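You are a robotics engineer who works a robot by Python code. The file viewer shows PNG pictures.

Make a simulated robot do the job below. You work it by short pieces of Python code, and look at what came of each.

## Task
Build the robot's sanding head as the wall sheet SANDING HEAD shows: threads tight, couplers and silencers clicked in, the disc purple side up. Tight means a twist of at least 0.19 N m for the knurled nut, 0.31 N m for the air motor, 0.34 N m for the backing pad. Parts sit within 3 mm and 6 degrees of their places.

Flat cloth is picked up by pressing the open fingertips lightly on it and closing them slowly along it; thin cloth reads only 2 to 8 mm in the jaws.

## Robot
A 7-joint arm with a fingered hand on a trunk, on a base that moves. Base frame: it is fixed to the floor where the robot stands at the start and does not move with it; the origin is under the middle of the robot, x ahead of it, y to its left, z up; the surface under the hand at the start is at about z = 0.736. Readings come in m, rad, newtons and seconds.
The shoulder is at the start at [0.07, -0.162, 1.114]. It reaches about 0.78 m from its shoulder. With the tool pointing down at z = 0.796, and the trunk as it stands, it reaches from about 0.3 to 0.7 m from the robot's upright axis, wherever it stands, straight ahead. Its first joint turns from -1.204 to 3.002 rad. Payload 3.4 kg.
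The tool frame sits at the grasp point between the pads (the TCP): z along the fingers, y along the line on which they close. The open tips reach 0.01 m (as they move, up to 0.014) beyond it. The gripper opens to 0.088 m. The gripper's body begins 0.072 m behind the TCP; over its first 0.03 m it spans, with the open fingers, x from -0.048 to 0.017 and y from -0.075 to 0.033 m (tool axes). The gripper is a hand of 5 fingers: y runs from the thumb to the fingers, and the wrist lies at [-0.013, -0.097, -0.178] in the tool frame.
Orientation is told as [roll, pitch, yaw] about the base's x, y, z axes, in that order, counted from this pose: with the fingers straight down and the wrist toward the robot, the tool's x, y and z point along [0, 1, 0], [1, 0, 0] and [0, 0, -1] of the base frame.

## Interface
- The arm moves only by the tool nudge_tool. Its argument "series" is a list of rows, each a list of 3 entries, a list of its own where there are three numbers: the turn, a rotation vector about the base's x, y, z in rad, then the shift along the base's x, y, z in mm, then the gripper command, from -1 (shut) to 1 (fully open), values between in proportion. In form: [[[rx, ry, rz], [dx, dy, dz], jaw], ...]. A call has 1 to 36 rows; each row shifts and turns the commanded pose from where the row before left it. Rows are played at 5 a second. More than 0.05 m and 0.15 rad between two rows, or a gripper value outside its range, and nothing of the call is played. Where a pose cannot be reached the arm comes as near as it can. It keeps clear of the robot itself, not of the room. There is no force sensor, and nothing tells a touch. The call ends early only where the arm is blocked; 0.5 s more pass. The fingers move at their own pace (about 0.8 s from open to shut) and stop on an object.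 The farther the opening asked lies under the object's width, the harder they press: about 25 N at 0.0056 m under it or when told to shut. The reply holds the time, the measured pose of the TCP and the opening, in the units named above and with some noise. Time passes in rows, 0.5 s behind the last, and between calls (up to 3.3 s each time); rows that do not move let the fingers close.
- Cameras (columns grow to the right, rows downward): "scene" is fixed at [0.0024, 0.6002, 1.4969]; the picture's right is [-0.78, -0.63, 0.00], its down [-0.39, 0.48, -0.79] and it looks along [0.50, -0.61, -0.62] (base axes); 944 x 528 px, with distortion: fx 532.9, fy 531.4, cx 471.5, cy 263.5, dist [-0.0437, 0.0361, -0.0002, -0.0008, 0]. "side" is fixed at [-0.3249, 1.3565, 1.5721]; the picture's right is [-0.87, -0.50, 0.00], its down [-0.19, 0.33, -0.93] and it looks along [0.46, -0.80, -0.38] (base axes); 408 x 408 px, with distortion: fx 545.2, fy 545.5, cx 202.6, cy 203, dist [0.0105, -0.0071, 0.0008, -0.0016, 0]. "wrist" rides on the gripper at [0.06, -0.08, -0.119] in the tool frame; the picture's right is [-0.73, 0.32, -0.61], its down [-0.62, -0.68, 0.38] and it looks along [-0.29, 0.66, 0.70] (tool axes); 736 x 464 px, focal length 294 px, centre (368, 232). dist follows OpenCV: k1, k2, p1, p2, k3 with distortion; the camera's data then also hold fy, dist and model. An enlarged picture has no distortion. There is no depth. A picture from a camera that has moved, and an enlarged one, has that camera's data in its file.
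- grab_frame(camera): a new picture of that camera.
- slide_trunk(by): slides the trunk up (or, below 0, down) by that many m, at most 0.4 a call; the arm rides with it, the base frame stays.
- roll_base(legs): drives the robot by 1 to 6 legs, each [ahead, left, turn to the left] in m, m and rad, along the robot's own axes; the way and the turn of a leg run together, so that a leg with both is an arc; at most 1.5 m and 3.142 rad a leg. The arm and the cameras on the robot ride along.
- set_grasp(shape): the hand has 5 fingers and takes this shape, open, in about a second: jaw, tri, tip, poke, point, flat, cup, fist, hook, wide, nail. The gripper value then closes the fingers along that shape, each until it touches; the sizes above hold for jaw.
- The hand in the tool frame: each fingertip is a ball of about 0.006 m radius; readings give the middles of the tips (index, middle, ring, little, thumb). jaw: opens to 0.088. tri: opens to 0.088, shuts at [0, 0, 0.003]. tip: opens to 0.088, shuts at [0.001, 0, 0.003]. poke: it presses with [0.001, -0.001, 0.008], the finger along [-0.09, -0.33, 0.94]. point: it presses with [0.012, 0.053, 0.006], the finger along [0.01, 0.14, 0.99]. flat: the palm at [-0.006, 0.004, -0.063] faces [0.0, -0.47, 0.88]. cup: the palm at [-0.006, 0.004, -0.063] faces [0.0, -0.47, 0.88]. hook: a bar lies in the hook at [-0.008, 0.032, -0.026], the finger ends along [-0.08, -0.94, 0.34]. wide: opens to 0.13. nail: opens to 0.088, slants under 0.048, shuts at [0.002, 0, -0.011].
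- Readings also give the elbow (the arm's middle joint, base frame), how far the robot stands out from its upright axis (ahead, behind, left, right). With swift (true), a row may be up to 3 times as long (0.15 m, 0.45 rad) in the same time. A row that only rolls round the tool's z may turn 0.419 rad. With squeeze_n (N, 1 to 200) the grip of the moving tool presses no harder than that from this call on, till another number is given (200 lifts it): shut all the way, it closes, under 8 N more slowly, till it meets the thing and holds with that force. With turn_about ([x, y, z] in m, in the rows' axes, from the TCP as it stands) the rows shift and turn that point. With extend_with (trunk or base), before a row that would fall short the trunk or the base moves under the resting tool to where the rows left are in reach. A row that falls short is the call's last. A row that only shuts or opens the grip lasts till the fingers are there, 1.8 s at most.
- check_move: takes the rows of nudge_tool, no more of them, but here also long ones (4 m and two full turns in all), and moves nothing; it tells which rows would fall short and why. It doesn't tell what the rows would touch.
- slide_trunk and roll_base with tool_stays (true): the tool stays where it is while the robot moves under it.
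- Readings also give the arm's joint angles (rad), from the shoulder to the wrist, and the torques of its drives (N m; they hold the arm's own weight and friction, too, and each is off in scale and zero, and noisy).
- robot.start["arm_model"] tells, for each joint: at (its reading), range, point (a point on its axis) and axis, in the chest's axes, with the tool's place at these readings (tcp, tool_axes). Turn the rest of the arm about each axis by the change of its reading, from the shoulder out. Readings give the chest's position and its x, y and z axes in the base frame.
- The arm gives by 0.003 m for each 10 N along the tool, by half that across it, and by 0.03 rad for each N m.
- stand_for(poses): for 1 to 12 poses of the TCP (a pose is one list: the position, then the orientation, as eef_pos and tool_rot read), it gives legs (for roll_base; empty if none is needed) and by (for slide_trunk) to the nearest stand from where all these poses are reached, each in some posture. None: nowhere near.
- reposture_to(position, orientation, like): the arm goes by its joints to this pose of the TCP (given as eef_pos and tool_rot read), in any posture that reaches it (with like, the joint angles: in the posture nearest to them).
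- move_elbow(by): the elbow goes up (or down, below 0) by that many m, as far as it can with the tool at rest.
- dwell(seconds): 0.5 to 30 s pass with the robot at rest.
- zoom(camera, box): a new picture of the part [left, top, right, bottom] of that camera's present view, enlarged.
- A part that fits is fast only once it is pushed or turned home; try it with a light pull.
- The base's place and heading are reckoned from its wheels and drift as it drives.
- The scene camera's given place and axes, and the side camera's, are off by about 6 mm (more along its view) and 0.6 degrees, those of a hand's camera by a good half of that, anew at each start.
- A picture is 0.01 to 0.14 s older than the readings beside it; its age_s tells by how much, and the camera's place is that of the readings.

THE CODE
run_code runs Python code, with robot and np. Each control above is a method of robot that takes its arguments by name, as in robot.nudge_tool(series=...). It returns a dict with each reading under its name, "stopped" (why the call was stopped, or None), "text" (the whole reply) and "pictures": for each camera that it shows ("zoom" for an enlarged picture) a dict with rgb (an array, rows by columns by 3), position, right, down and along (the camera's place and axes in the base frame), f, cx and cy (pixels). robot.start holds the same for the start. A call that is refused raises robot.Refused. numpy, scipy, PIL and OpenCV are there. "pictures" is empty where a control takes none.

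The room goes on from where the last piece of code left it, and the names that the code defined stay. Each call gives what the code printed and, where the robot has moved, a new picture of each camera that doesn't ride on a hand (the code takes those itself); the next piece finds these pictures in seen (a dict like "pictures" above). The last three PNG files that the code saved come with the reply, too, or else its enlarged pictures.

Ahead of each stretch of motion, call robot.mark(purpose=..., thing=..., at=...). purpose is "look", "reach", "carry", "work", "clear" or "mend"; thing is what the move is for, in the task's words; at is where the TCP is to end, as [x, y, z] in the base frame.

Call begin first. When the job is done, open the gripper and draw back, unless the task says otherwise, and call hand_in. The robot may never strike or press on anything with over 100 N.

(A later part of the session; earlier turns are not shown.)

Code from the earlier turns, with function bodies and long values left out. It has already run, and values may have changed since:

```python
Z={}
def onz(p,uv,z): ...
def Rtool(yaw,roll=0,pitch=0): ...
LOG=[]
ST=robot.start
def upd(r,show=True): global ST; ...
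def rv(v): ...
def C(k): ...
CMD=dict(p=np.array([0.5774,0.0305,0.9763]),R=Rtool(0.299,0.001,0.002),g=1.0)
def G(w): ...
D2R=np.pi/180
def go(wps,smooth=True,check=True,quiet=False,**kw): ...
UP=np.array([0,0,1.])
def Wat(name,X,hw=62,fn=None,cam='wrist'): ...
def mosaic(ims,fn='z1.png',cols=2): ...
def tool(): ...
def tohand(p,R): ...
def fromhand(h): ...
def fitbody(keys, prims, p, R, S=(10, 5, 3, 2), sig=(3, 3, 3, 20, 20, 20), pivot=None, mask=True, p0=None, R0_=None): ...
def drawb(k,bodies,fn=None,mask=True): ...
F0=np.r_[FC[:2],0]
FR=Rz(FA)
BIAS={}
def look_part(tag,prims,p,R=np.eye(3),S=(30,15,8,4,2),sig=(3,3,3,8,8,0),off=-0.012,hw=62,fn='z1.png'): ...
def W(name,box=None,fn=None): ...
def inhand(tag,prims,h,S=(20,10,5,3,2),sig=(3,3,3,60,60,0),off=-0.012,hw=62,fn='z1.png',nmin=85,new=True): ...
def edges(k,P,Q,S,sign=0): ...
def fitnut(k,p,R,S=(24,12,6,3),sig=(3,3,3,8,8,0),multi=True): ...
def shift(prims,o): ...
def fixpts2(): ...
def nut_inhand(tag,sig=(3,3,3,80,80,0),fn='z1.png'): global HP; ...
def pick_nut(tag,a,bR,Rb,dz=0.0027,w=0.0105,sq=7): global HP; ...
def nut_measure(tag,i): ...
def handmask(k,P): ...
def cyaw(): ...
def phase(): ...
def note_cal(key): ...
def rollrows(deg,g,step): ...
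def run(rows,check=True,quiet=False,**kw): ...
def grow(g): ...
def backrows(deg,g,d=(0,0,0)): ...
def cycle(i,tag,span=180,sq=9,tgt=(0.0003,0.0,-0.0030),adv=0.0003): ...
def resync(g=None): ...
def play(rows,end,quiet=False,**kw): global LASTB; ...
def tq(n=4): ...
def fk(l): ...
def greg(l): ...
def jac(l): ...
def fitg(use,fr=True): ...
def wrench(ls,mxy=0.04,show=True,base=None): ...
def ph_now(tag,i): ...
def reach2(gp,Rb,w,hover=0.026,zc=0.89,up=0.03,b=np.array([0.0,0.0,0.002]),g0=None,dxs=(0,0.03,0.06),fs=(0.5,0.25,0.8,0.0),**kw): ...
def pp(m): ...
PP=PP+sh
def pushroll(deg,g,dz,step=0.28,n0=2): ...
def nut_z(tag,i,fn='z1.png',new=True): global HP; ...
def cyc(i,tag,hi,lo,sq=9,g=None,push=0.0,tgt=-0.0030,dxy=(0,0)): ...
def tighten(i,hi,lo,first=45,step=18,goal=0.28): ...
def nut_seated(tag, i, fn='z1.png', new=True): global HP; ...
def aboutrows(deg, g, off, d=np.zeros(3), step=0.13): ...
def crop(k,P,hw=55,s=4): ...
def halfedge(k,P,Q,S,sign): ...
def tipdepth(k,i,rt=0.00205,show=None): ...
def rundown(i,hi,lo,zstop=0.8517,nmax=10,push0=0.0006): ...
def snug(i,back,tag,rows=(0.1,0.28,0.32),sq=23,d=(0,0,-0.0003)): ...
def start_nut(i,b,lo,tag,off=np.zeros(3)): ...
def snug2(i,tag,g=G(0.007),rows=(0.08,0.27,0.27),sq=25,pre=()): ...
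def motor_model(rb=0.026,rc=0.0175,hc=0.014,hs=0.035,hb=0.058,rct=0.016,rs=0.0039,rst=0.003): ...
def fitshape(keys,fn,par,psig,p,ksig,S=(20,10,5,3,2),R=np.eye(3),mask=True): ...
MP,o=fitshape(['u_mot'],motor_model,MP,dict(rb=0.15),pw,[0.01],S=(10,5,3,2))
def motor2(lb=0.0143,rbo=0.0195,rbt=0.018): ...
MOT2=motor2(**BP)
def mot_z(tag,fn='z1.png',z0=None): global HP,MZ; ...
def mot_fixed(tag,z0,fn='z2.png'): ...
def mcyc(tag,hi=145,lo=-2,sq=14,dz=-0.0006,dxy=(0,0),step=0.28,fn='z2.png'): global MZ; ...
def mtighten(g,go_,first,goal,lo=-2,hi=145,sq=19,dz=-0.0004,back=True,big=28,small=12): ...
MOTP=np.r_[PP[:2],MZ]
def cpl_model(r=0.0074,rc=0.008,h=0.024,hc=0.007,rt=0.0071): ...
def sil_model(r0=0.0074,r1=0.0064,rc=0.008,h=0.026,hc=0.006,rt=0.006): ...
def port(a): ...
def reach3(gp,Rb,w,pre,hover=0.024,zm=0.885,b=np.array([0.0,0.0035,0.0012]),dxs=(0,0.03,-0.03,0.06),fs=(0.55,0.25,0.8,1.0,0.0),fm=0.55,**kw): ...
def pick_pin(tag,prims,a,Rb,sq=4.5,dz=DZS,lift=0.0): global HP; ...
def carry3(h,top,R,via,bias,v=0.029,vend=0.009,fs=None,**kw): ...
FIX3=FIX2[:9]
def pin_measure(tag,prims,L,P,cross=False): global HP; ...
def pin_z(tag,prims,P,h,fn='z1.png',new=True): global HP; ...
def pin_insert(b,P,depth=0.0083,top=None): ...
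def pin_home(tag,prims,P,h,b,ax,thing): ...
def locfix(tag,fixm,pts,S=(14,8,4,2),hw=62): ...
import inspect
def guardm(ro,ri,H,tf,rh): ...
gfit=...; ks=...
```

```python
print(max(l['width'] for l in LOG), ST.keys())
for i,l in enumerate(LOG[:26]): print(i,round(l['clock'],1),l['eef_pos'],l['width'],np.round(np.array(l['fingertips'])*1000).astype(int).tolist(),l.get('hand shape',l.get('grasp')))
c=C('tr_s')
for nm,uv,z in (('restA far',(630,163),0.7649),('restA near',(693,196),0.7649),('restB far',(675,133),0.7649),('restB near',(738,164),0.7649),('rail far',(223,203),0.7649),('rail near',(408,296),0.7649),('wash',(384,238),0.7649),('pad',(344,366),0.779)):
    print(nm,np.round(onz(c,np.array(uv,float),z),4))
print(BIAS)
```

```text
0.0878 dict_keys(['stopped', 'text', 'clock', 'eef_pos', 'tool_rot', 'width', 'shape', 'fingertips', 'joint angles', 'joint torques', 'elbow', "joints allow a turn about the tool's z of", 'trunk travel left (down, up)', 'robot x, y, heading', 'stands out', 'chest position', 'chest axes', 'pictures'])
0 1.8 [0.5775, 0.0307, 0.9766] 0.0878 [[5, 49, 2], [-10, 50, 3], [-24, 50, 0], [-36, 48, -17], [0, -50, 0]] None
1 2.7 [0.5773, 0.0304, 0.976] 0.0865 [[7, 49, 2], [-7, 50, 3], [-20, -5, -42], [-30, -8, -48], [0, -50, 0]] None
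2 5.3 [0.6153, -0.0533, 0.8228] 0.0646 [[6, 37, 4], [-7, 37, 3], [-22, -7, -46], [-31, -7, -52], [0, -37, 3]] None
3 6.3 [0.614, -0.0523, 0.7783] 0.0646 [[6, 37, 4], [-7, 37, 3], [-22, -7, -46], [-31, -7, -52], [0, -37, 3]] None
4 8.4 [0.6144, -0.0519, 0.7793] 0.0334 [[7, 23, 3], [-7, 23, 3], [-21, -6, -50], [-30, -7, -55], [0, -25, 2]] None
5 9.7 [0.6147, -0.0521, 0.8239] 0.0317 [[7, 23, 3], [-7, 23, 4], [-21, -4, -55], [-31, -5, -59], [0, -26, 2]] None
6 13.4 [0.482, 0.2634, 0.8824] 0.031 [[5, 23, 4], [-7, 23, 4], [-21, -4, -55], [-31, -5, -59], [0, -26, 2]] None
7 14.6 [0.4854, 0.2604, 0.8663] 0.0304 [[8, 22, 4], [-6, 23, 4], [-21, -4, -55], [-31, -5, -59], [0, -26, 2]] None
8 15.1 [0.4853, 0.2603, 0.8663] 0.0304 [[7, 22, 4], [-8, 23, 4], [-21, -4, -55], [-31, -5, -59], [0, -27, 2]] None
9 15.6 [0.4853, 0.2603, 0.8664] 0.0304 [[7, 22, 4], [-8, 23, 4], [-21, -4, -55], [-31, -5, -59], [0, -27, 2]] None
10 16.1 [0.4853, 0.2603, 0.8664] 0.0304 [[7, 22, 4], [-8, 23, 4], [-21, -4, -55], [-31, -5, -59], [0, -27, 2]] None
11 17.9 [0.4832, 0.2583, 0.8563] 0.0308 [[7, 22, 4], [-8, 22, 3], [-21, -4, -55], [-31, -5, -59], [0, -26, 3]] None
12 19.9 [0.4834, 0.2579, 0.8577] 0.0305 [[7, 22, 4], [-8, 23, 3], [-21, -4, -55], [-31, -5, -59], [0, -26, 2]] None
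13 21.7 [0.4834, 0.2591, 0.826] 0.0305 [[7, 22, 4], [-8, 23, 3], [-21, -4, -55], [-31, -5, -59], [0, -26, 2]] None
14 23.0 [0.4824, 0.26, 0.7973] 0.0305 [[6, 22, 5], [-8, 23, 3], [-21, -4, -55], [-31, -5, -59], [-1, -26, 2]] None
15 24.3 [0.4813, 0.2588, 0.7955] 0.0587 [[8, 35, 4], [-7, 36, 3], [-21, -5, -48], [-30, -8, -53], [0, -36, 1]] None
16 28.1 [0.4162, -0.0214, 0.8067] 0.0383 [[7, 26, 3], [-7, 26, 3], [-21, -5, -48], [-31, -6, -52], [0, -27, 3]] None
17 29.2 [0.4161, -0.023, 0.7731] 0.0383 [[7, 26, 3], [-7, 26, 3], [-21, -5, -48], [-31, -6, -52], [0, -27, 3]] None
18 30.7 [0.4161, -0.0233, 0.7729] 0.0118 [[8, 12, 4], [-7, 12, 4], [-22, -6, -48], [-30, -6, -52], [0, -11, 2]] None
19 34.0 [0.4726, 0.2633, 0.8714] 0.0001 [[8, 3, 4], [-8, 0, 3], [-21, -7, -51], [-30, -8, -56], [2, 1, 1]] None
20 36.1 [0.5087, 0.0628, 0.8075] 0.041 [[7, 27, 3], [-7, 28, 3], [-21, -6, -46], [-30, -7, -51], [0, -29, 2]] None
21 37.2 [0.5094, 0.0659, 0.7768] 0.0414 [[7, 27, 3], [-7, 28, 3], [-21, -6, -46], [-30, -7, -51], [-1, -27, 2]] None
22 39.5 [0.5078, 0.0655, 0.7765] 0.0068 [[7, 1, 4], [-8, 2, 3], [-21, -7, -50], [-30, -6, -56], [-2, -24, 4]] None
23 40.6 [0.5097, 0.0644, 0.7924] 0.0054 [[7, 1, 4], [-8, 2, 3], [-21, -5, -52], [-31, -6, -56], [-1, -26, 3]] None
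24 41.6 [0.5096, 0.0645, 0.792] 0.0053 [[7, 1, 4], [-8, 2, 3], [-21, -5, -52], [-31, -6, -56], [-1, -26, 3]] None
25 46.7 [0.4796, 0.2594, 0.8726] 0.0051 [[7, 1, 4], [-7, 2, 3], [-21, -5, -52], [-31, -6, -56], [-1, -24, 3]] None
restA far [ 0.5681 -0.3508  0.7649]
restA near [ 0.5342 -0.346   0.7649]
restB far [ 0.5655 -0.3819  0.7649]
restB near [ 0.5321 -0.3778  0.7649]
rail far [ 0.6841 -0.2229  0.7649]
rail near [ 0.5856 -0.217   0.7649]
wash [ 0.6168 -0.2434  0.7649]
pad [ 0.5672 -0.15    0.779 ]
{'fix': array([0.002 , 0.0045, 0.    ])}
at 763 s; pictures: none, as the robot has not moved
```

```python
GUARD=[('c',(0,0,0.020),0.0462,np.arange(0,360,4.)),('n',(0,0,0),0.0462,np.arange(-70,71,4.)),('n',(0,0,0),0.0186,np.arange(125,236,8.)),('s',(0,0),0.0462,0.003,0.017,6)]
GD=np.array([0.6466,-0.3465,0.7552])
Rb=Rtool(-22*D2R)
gp=GD+0.0135*UP-Rb@np.array([-0.0045,0,0])
p0=CMD['p'].copy()
pre=[dict(g=G(0.026),n=2),dict(p=p0+[0,-0.002,0.032],v=0.02),dict(p=p0+[0.005,-0.05,0.05])]
robot.mark(purpose='clear',thing='coupler',at=[float(v) for v in p0+[0,0,0.034]])
go(pre[:2],smooth=False)
robot.mark(purpose='reach',thing='guard',at=[float(v) for v in gp])
reach3(gp,Rb,0.087,[dict(p=p0+[0.005,-0.045,0.045])],hover=0.033,zm=0.885,squeeze_n=10)
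r=upd(robot.set_grasp(shape='wide'));CMD['g']=1.0
print(np.round(np.array(r['fingertips'])*1000,1),r['width'])
W('gd_w',None,'z2.png')
a,bR=look_part('gd_h',GUARD,GD,off=0.01,hw=150,sig=(3,3,3,8,8,0))
```

```text
t764.7 pos [0.5054, 0.241, 0.889] yaw 4.0 dp [-1.3  5.2  1.2] dr [-1.  1.  0.] w 0.0261 q [1.96, 0.33, -2.19, 2.06, 1.03, -1.24, 2.11] tq [9.02, 1.09, 4.29, -1.27, -0.24, -0.33, -0.1]
path (0, 0.55) 19 rows
t769.6 pos [0.6489, -0.3422, 0.8009] yaw -21.9 dp [0.6 3.6 0.4] dr [-3. -4.  1.] w 0.0828 q [1.58, 1.37, -2.16, 1.06, 1.48, -0.48, 0.59] tq [5.45, -0.73, 3.96, -1.86, -0.06, 0.43, -0.08]
t 770.5 pos [0.6485, -0.342, 0.8009] rot [-0.001, -0.005, -0.383] w 0.1192 q [1.585, 1.374, -2.162, 1.065, 1.482, -0.478, 0.593] stop None
[[  5.   68.2  -7.8]
 [ -8.6  68.9 -10.3]
 [-22.9  64.5 -10.6]
 [-37.4  60.2 -26.3]
 [ -0.1 -69.6 -12.2]] 0.1192
part [ 0.647  -0.3469  0.7559] [ 0.37 -0.42  0.73 -0.05  1.17  0.  ] 0.98 108 [0.15 0.14 0.32 3.83 4.36 0.  ]
at 771 s; pictures: scene, side, z2.png, z1.png
```

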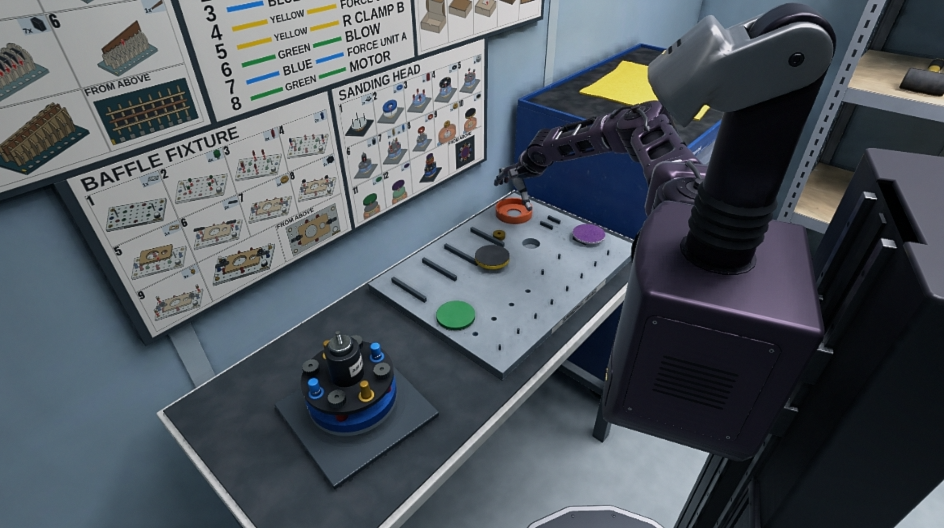

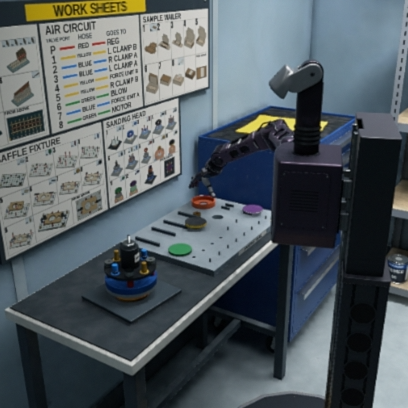

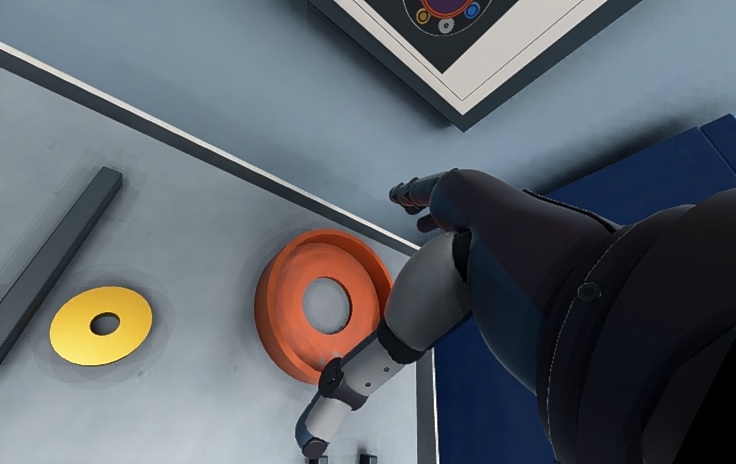

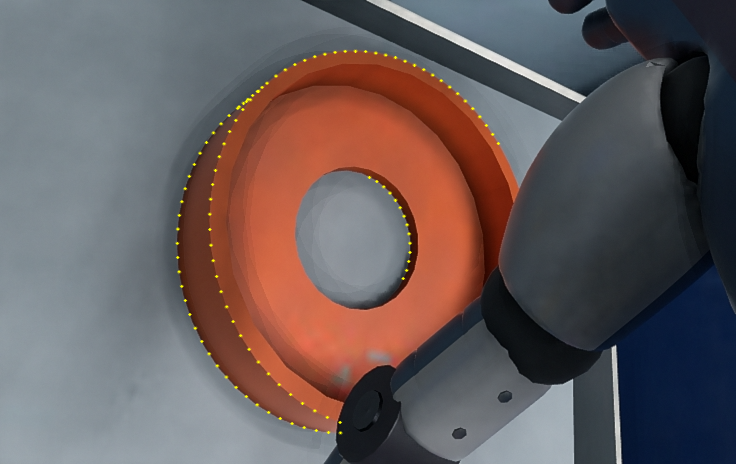

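```python
Wat('wash_d',np.array([0.617,-0.244,0.762]),70,'z2.png')
GW=lambda w: float(np.clip(2*w/0.13-1,-1,1))
tp,tR=tool();print('guard in tool',np.round(tR.T@(a-tp)*1000,1))
gp=np.r_[a[:2],0.7559+0.0112]-Rb@np.array([-0.0045,0,0]);d=gp-tp;print(np.round(d*1000,1))
robot.mark(purpose='reach',thing='guard',at=[float(v) for v in gp])
p1=CMD['p']+d
go([dict(p=np.r_[p1[:2],p1[2]+0.016],g=GW(0.112),n=1),dict(p=p1,g=GW(0.108),v=0.009)],squeeze_n=8)
print(np.round(np.array(ST['fingertips'])*1000,1))
W('gd_w');a,bR=look_part('gd_h2',GUARD,a,off=0.01,hw=170,sig=(3,3,3,8,8,0))
tp,tR=tool();print('guard in tool',np.round(tR.T@(a-tp)*1000,1))
```

```text
guard in tool [-4.5 -0.5 46.2]
[ -0.1   0.1 -35.1]
t772.0 pos [0.6477, -0.3414, 0.7663] yaw -21.9 dp [-0.4  4.3  0.9] dr [-3. -4.  1.] w 0.1068 q [1.45, 1.31, -2.16, 0.98, 1.58, -0.36, 0.57] tq [5.62, 2.54, 3.31, -2.16, -0.13, 0.4, -0.05]
[[  5.5  58.5  -2.7]
 [ -8.7  59.6  -2.8]
 [-22.5  61.5  -5.8]
 [-36.1  57.7 -23.6]
 [ -0.2 -59.7  -4.1]]
part [ 0.6467 -0.3469  0.7549] [-0.32  0.02 -1.08 -0.45 -0.08  0.  ] 0.99 88 [0.29 0.18 0.45 4.01 5.32 0.  ]
guard in tool [-4.4 -0.2 11.9]
at 772 s; pictures: scene, side, z2.png, z1.png
```

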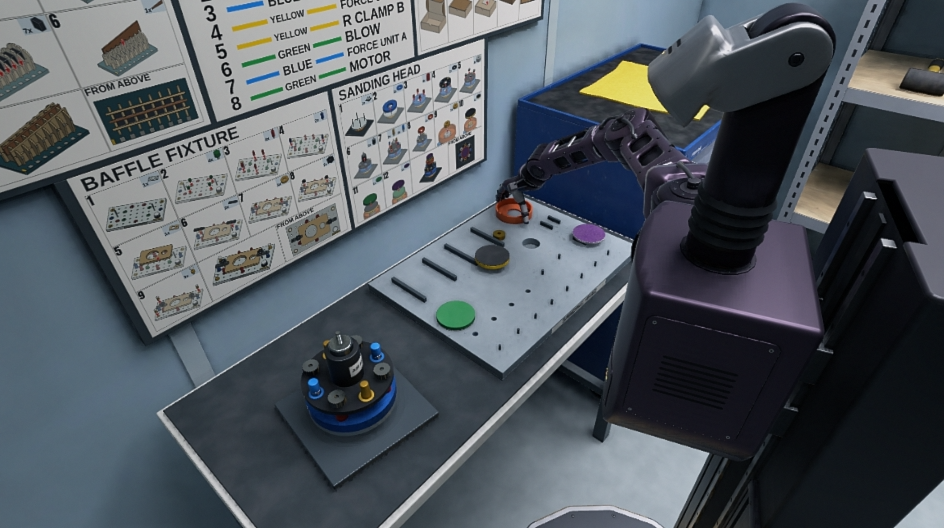

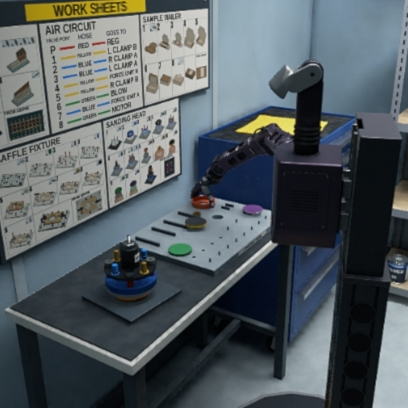

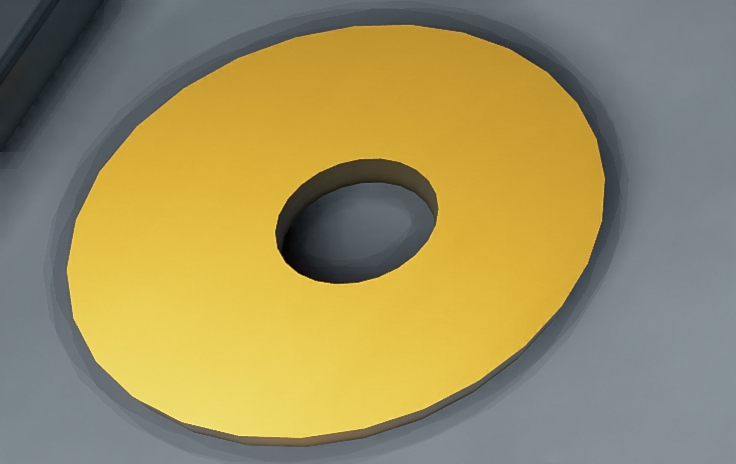

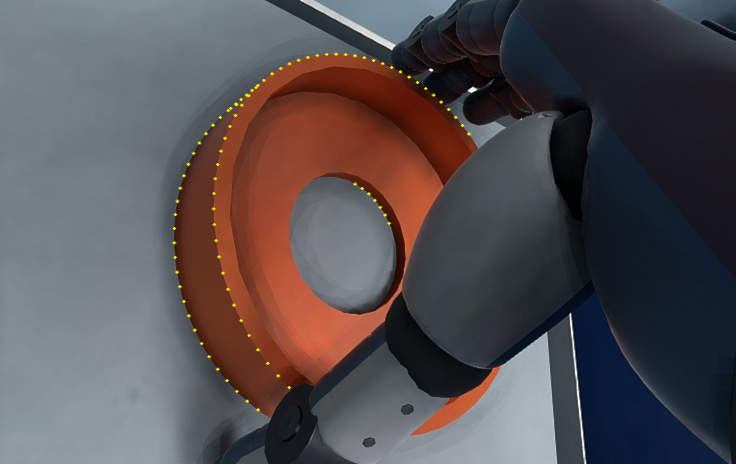

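```python
GG=GW(0.080)
go([dict(g=GG,n=1)],smooth=False,squeeze_n=8);print(np.round(np.array(ST['fingertips'])*1000,1));wrench(LOG[-1])
h=tohand(a,np.eye(3))
h=inhand('gd_i0',GUARD,h,off=0.01,hw=170,sig=(3,3,3,30,30,0),nmin=60,fn='z2.png')
if 0.084<ST['width']<0.097:
    robot.mark(purpose='carry',thing='guard',at=[float(v) for v in np.r_[PP[:2],0.905]])
    go([dict(p=CMD['p']+0.03*UP,v=0.012)]);print(np.round(np.array(ST['fingertips'])*1000,1));wrench(LOG[-1])
    h=inhand('gd_i1',GUARD,h,off=0.01,hw=170,sig=(3,3,3,50,50,0),nmin=60)
```

```text
t773.0 pos [0.6475, -0.3422, 0.7692] yaw -21.9 dp [-0.6  3.5  3.8] dr [-4. -6.  1.] w 0.0875 q [1.44, 1.31, -2.16, 0.97, 1.59, -0.37, 0.56] tq [4.83, 2.41, 2.45, -1.93, 0.0, -0.07, -0.16]
[[  5.3  52.1   0.8]
 [ -9.   49.1   2.5]
 [-23.3  45.1   0.3]
 [-35.9  43.  -13.3]
 [  0.2 -53.9  -0.1]]
t773.0 F [-3.   0.7 -0.1] tool [-0.5 -3.1  0.1] twist cw -0.05 +- [1.16 0.55 1.34 0.04]
in hand [-4.5 -0.2 12.9] axis [-3. -6.] world [ 0.6448 -0.3467  0.756 ] [-1.  1.] 76 80
t774.1 pos [0.6487, -0.342, 0.7964] yaw -21.9 dp [0.6 3.7 1. ] dr [-3. -4.  1.] w 0.0889 q [1.54, 1.36, -2.13, 1.05, 1.49, -0.47, 0.59] tq [5.7, 1.23, 4.08, -1.77, -0.14, 0.44, -0.04]
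[[  4.9  49.3   2.3]
 [ -8.8  49.1   2.9]
 [-23.3  45.1   0.3]
 [-35.9  43.  -13.3]
 [ -0.5 -53.3  -0.2]]
t774.1 F [-0.4  0.1  1.1] tool [-0.1 -0.4 -1.1] twist cw 0.03 +- [1.06 0.49 1.16 0.04]
in hand [-4.9 -0.3 13.9] axis [-27. -22.] world [ 0.648  -0.3457  0.7835] [23. 18.] 72 79
at 774 s; pictures: scene, side, z2.png, z1.png
```

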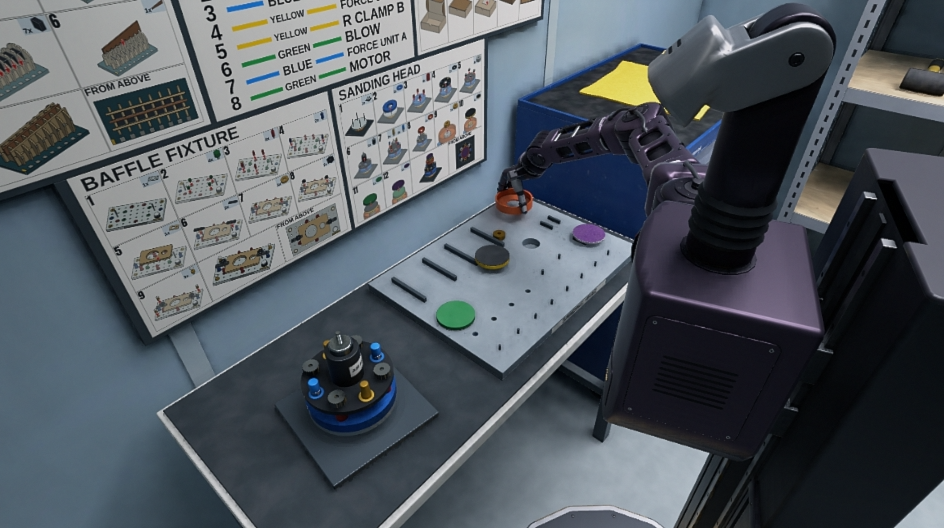

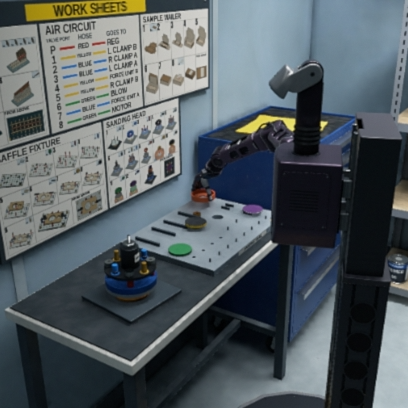

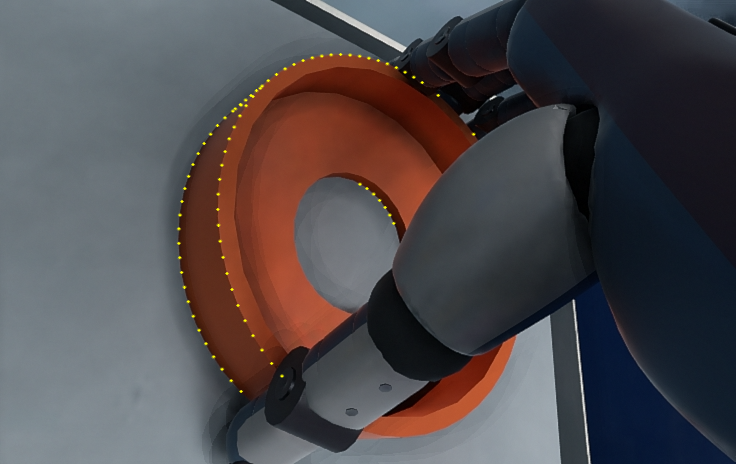

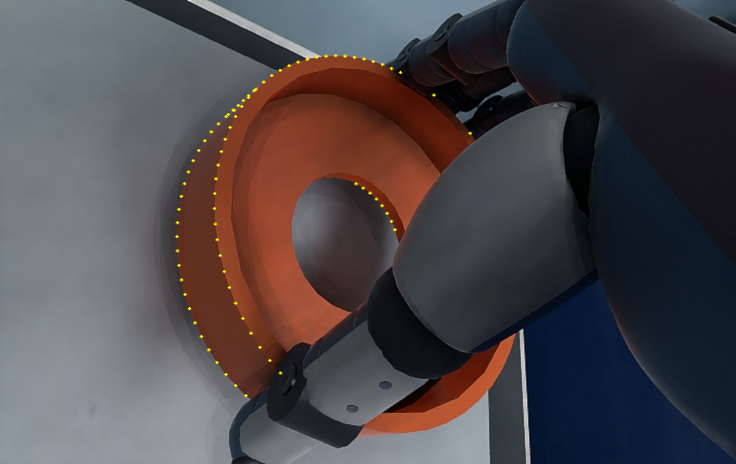

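```python
Rg=Rtool(30*D2R)
carry3(h,np.r_[PP[:2],0.920],Rg,[CMD['p']+[-0.004,0.012,0.03],[0.56,0.02,0.94],[0.525,0.235,0.962]],np.array([0.002,0.0045,0.001]))
print(np.round(np.array(ST['fingertips'])*1000,1));wrench(LOG[-1])
W('gd_w',None,'z2.png')
h=inhand('gd_i2',GUARD,h,off=0.01,hw=150,sig=(3,3,3,60,60,0),nmin=60)
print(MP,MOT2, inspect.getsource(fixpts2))
```

```text
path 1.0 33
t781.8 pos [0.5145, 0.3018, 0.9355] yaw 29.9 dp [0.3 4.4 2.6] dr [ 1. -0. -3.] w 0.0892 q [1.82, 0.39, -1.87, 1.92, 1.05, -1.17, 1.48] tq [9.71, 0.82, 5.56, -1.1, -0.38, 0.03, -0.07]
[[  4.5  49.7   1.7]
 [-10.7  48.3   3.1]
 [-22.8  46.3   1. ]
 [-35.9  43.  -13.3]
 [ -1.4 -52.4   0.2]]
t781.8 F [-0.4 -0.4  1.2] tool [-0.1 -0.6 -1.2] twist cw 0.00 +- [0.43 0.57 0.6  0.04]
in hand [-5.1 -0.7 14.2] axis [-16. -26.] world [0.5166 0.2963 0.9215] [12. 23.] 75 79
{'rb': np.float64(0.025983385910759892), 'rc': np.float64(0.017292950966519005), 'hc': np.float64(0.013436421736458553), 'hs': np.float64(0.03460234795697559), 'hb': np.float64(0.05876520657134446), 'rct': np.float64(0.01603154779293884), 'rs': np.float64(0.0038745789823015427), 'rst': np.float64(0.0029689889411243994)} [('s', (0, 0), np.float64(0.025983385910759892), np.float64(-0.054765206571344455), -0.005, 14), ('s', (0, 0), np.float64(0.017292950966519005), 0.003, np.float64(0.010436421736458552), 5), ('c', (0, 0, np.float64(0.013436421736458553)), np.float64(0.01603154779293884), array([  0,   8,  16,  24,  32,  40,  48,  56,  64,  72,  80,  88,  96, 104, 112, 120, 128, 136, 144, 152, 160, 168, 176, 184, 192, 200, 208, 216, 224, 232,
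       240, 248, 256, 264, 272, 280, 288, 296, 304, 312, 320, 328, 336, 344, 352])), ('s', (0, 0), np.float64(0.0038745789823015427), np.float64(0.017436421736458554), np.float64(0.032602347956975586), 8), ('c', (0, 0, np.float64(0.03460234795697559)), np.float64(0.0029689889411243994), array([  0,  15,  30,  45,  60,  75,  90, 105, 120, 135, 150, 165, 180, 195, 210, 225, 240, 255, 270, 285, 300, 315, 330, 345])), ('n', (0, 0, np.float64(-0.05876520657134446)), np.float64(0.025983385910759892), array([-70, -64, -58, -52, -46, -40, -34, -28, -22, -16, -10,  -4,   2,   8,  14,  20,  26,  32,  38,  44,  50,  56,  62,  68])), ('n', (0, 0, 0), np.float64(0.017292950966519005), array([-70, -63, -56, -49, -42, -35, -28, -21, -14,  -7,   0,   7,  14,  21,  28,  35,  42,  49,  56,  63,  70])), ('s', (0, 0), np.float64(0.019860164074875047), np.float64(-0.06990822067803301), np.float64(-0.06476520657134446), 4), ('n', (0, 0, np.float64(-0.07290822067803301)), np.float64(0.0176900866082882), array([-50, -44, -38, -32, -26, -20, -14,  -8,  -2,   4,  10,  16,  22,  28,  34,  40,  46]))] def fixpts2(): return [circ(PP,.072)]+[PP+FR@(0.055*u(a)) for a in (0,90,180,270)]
at 782 s; pictures: scene, side, z2.png, z1.png
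```

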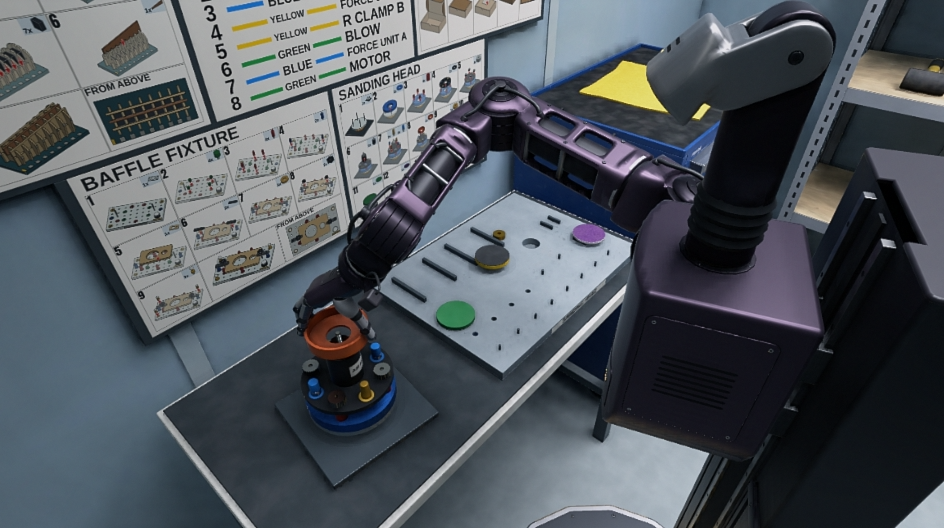

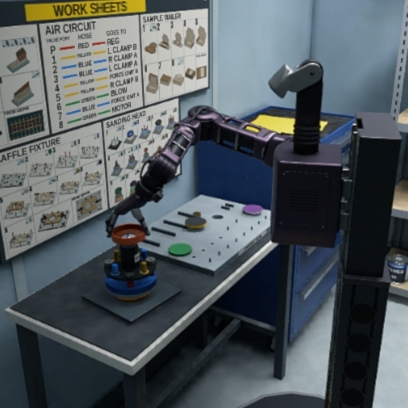

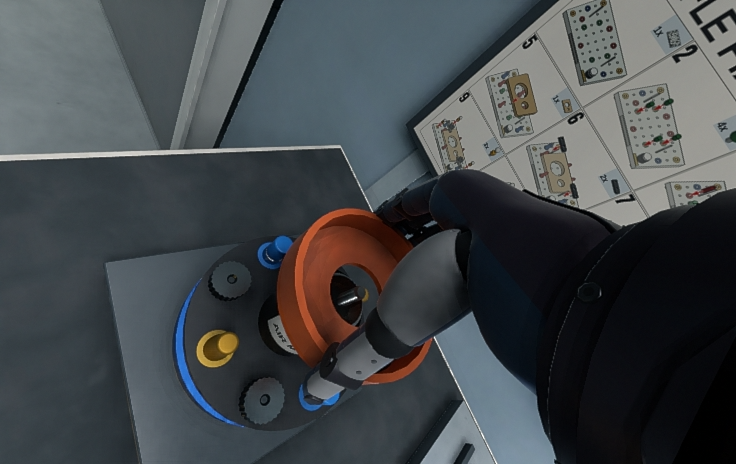

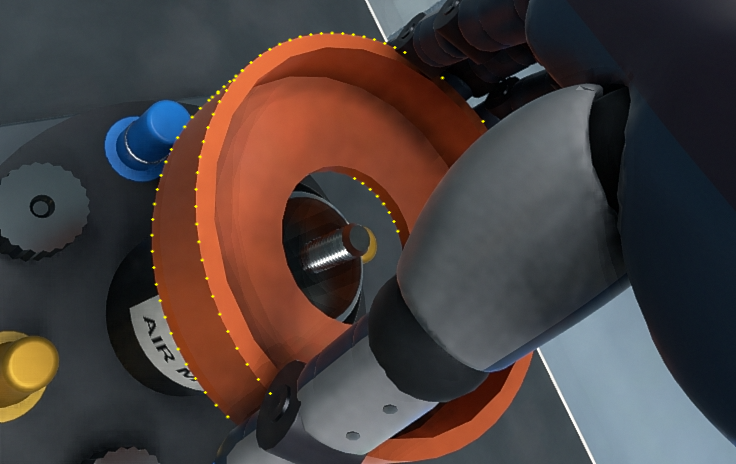

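```python
SP=[('s',(0,0),MP['rs'],MP['hc']+0.008,MP['hs']-0.002,8),('c',(0,0,MP['hs']),MP['rst'],np.arange(0,360,15.))]
ks=locfix('gd_f',FIX3,fixpts2())
p,R=fromhand(h);print('wrist off',np.round((p-MOTP)*1000,1),np.round(R[:2,2]*1000))
Wat('gd_sp',MOTP+0.025*UP,62)
ps,Rs,inf=fitbody(['gd_sp'],SP,MOTP,np.eye(3),S=(14,8,4,2),sig=(2,2,0.3,0,0,0));print('spindle',np.round((ps-MOTP)*1000,1),inf)
for cam,k,hw in (('scene','gd_fs',42),('side','gd_fd',34)): Wat(k,MOTP+0.015*UP,hw,cam=cam)
p2,R2,inf=fitbody(['gd_fs','gd_fd'],GUARD,p,R,S=(20,10,5,3,2),sig=(3,3,3,40,40,0));print('fixed off',np.round((p2-MOTP)*1000,1),np.round(R2[:2,2]*1000),inf)
mosaic([drawb('gd_sp',[(GUARD,p,R),(MOT2,MOTP,np.eye(3))]),drawb(ks[0],[(FIX3,F0,FR)]),drawb('gd_fs',[(GUARD,p2,R2),(MOT2,MOTP,np.eye(3))]),drawb('gd_fd',[(GUARD,p2,R2),(MOT2,MOTP,np.eye(3))])],'z1.png')
```

```text
cam fix [ 0.7  1.1 -0.   0.8 -2.3  3.4] 0.65 702 [0.14 0.18 0.11 1.66 1.52 0.68]
wrist off [-1.  -0.  28.4] [10. 22.]
spindle [-0.1 -0.   0. ] {'q': 0.75, 'n': 40, 'y': array([-0.06, -0.02,  0.03,  0.  ,  0.  ,  0.  ]), 'sd': array([0.25, 0.06, 0.29, 0.  , 0.  , 0.  ])}
fixed off [-1.9  0.9 28.9] [ 9. 22.] {'q': 0.95, 'n': 208, 'y': array([-0.87,  0.97,  0.5 , -0.21, -1.25,  0.  ]), 'sd': array([0.18, 0.11, 0.17, 2.14, 1.9 , 0.  ])}
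at 782 s; pictures: z1.png
```

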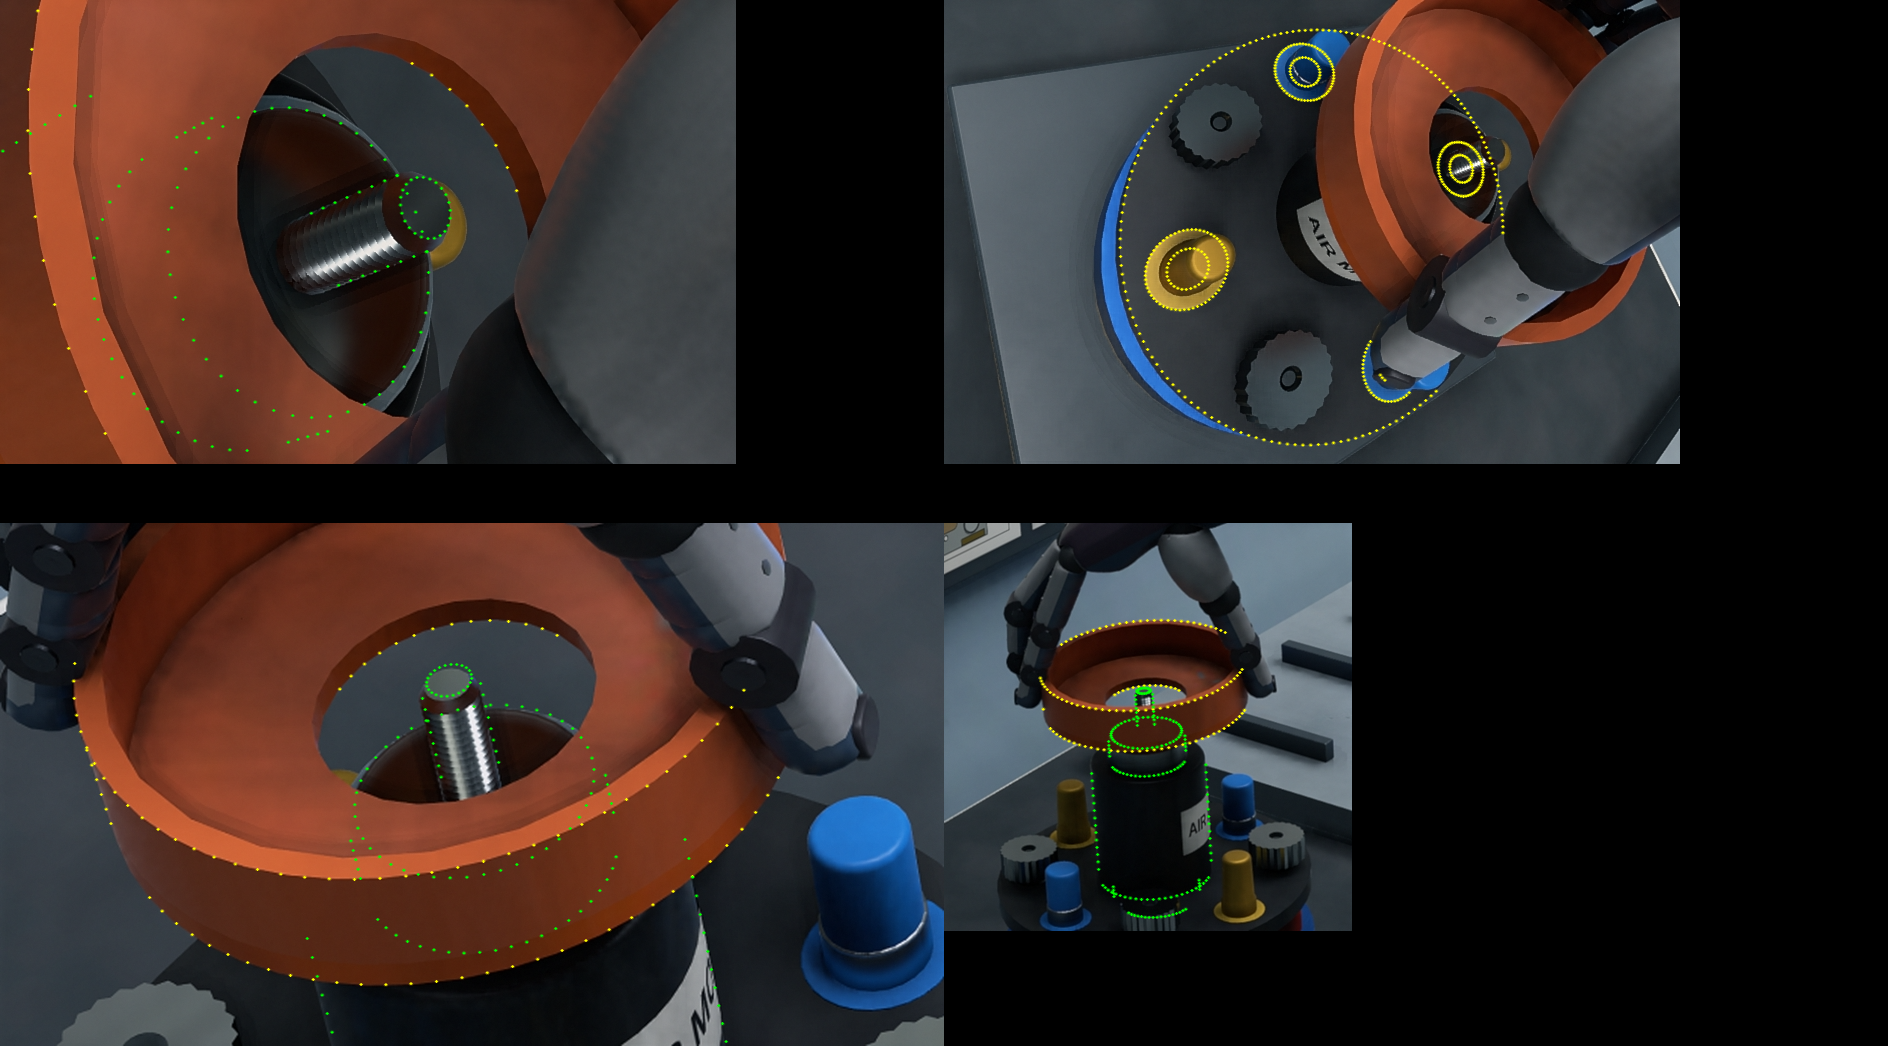

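```python
def levelto(p,R,target,frac=1.0):
    # tool command that puts the held body's origin p at target with its axis upright
    ax=R[:,2];r=np.cross(ax,UP)*frac;Q=rv(r);tp,tR=tool()
    return CMD['p']+(np.array(target)-p)+(Q@(tp-p)-(tp-p)),Q@CMD['R']
pe=p+np.array([-0.0001,0.0001,0])
p1,R1=levelto(pe,R,MOTP+0.0175*UP)
go([dict(p=p1,R=R1,v=0.007),dict(p=p1-0.0160*UP,v=0.005)]);w=wrench(LOG[-1])
h=inhand('gd_i3',GUARD,h,off=0.01,hw=150,sig=(3,3,3,60,60,0),nmin=60,fn=None)
ks=locfix('gd_f',FIX3,fixpts2());p,R=fromhand(h);print('wrist off',np.round((p-MOTP)*1000,1),np.round(R[:2,2]*1000))
for cam,k,hw in (('scene','gd_fs',42),('side','gd_fd',34)): Wat(k,MOTP+0.005*UP,hw,cam=cam)
p2,R2,inf=fitbody(['gd_fs','gd_fd'],GUARD,p,R,S=(20,10,5,3,2),sig=(3,3,3,40,40,0));print('fixed off',np.round((p2-MOTP)*1000,1),np.round(R2[:2,2]*1000),inf)
mosaic([drawb('gd_i3',[(GUARD,p,R),(MOT2,MOTP,np.eye(3))]),Z['gd_i3']['rgb'],Z['gd_fs']['rgb'],drawb('gd_fd',[(GUARD,p2,R2),(MOT2,MOTP,np.eye(3))])],'z1.png')
```

```text
t783.7 pos [0.5142, 0.3022, 0.9089] yaw 29.8 dp [-0.9  5.2  2.8] dr [-2. -1. -4.] w 0.0884 q [1.75, 0.4, -1.89, 1.93, 0.95, -1.15, 1.52] tq [8.88, 0.07, 4.98, -0.8, -0.29, 0.03, -0.08]
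t783.7 F [-0.1  0.1 -0.9] tool [ 0.1 -0.   0.9] twist cw -0.01 +- [0.44 0.59 0.62 0.04]
in hand [-4.9 -1.  14.6] axis [-20. -25.] world [0.5163 0.2982 0.8949] [0. 7.] 68 79
cam fix [ 1.5 -0.9 -0.3  1.3  2.1  4.1] 0.67 513 [0.11 0.13 0.11 1.62 1.75 0.7 ]
wrist off [-0.5 -0.2  1.6] [3. 6.]
fixed off [-1.2  0.6  1.7] [-3.  5.] {'q': 0.91, 'n': 182, 'y': array([-0.7 ,  0.83,  0.1 ,  0.67, -5.58,  0.  ]), 'sd': array([0.2 , 0.12, 0.19, 2.5 , 2.24, 0.  ])}
at 784 s; pictures: scene, side, z1.png
```

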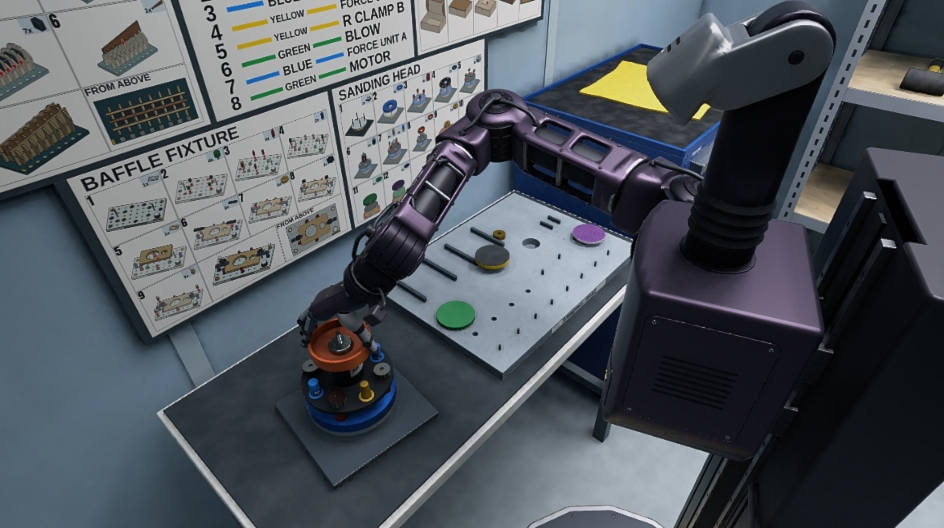

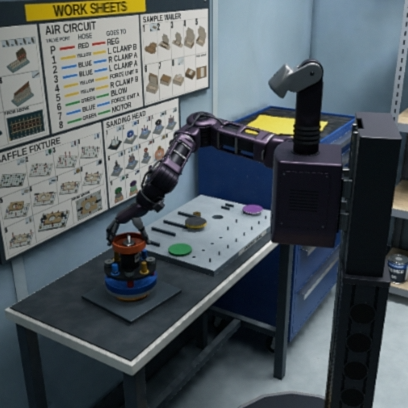

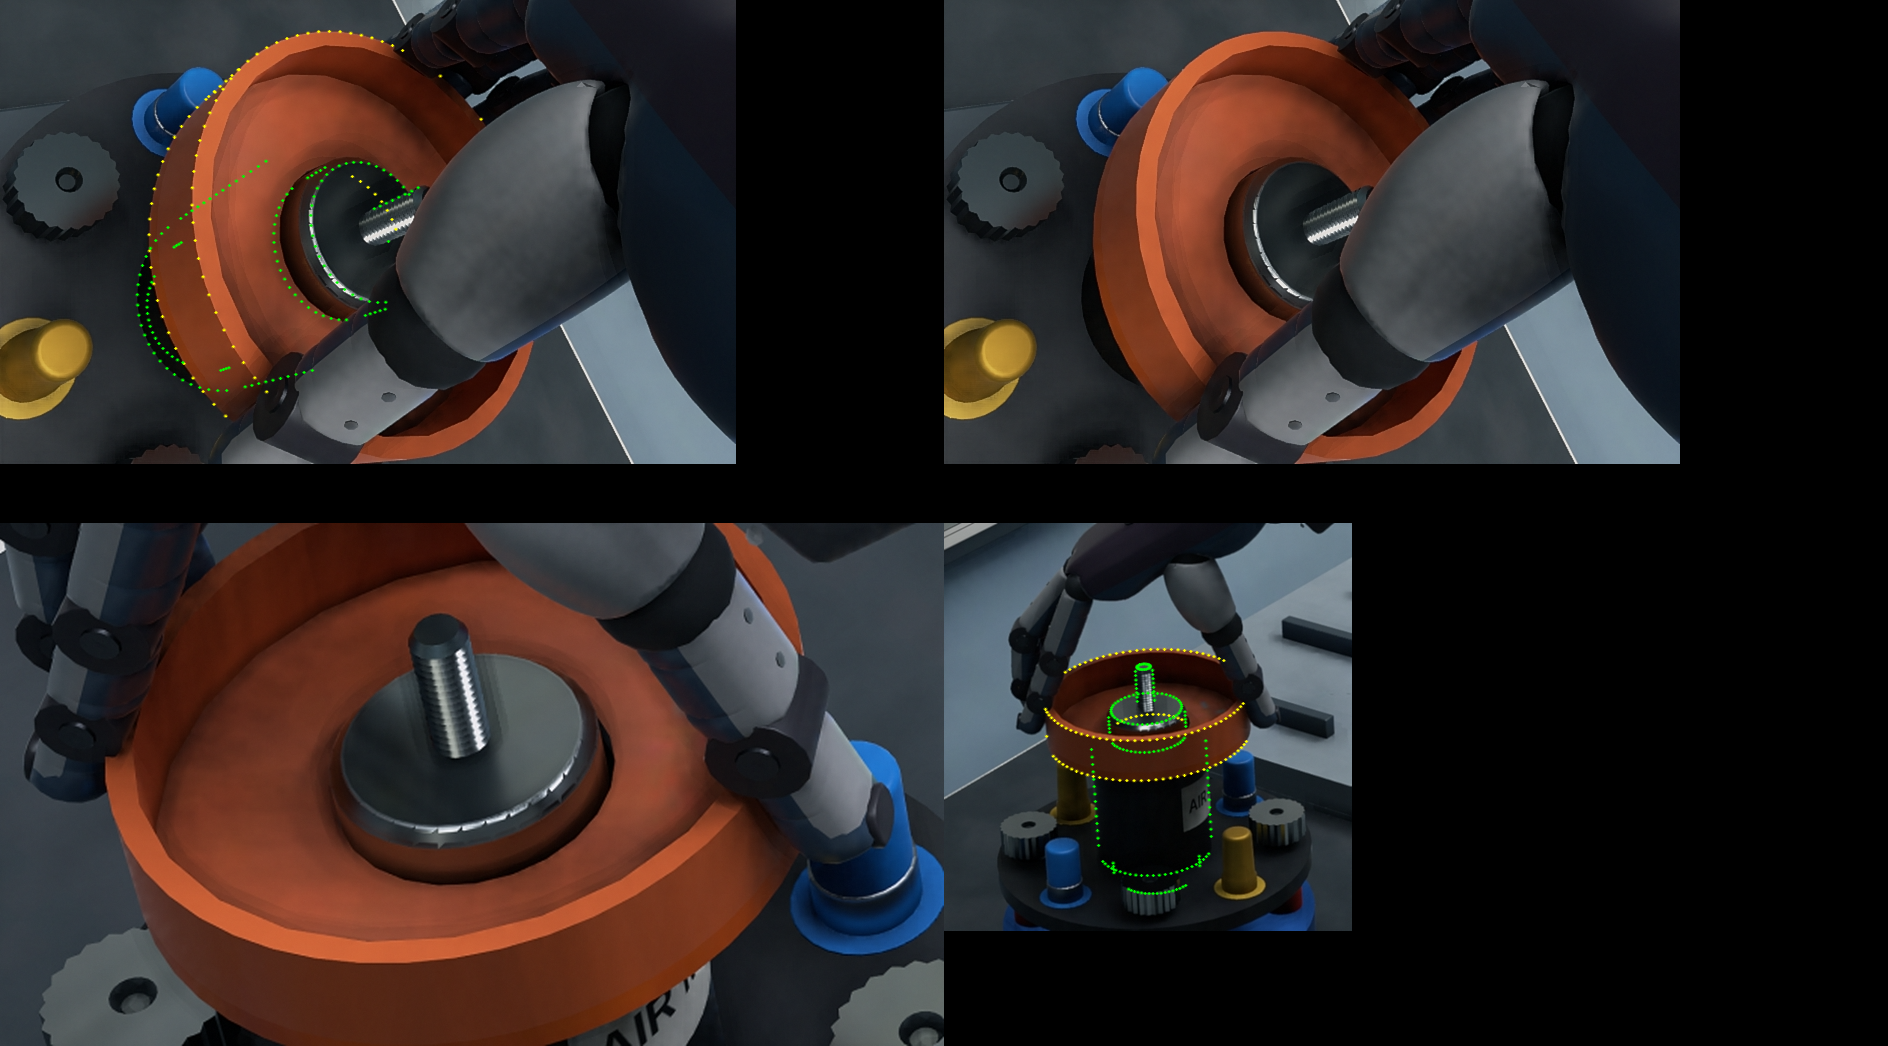

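```python
go([dict(p=CMD['p']+[0.0003,0,-0.0022],n=1)],smooth=False);w=wrench(LOG[-1])
h=inhand('gd_i4',GUARD,h,off=0.01,hw=150,sig=(3,3,3,60,60,0),nmin=60,fn=None)
ks=locfix('gd_f',FIX3,fixpts2());p,R=fromhand(h);print('wrist off',np.round((p-MOTP)*1000,1),np.round(R[:2,2]*1000))
for cam,k,hw in (('scene','gd_fs',42),('side','gd_fd',34)): Wat(k,MOTP+0.005*UP,hw,cam=cam)
p2,R2,inf=fitbody(['gd_fs','gd_fd'],GUARD,p,R,S=(20,10,5,3,2),sig=(3,3,3,40,40,0));print('fixed off',np.round((p2-MOTP)*1000,1),np.round(R2[:2,2]*1000),inf)
def washm(ro,rh,H):
    A=np.arange(0,360,5.)
    return [('c',(0,0,0),ro,A),('c',(0,0,0),rh,np.arange(0,360,12.)),('n',(0,0,-H),ro,np.arange(-60,61,6.)),('s',(0,0),ro,-H+0.002,-0.002,4)]
Wat('wash_s',np.array([0.617,-0.244,0.76]),20,cam='scene');Wat('wash_e',np.array([0.617,-0.244,0.76]),20,cam='side')
ks=['wash_d','wash_c','wash_b','wash_s','wash_e']
WP,wfit=fitshape(ks,washm,dict(ro=0.015,rh=0.0045,H=0.010),dict(ro=1,rh=1,H=2),np.array([0.617,-0.244,0.7652]),[1.5]*len(ks),S=(30,16,8,4,2))
print([np.round(f[1],4) for f in wfit])
mosaic([drawb(k,[(f[0],f[1],np.eye(3))]) for k,f in zip(ks,wfit)],'z1.png')
```

```text
t784.3 pos [0.515, 0.301, 0.9083] yaw 29.8 dp [-0.4  4.   4.4] dr [-1. -2. -4.] w 0.0889 q [1.75, 0.4, -1.89, 1.93, 0.94, -1.15, 1.53] tq [8.09, -0.94, 3.73, -0.86, -0.01, -0.02, -0.12]
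t784.3 F [ 0.2 -0.  -4.1] tool [-0.1  0.1  4.1] twist cw -0.02 +- [0.44 0.59 0.63 0.04]
in hand [-4.9 -1.  13.5] axis [-14. -27.] world [0.5175 0.2955 0.896 ] [5. 2.] 70 79
cam fix [ 0.4  1.7 -1.3  1.4  0.   6.4] 0.69 514 [0.1  0.13 0.11 1.66 1.66 0.67]
wrist off [-0.3 -0.2  1.5] [5. 1.]
fixed off [-1.   0.6  1.5] [-0. -2.] {'q': 0.9, 'n': 187, 'y': array([-0.71,  0.83, -0.02,  2.38, -4.81,  0.  ]), 'sd': array([0.2 , 0.12, 0.18, 2.4 , 2.31, 0.  ])}
{'ro': np.float64(14.96), 'rh': np.float64(4.55), 'H': np.float64(9.94)} p [ 0.6162 -0.2426  0.7659] off [ 0.8 -0.7  0.9 -0.4  0.2  0.2 -0.7  0.3 -0.5  0.1  0.   0.   0.1  0.3 -0.6] q 0.94
[array([ 0.617 , -0.2433,  0.7668]), array([ 0.6158, -0.2423,  0.7661]), array([ 0.6155, -0.2423,  0.7654]), array([ 0.6163, -0.2425,  0.7659]), array([ 0.6163, -0.2423,  0.7652])]
at 784 s; pictures: scene, side, z1.png
```

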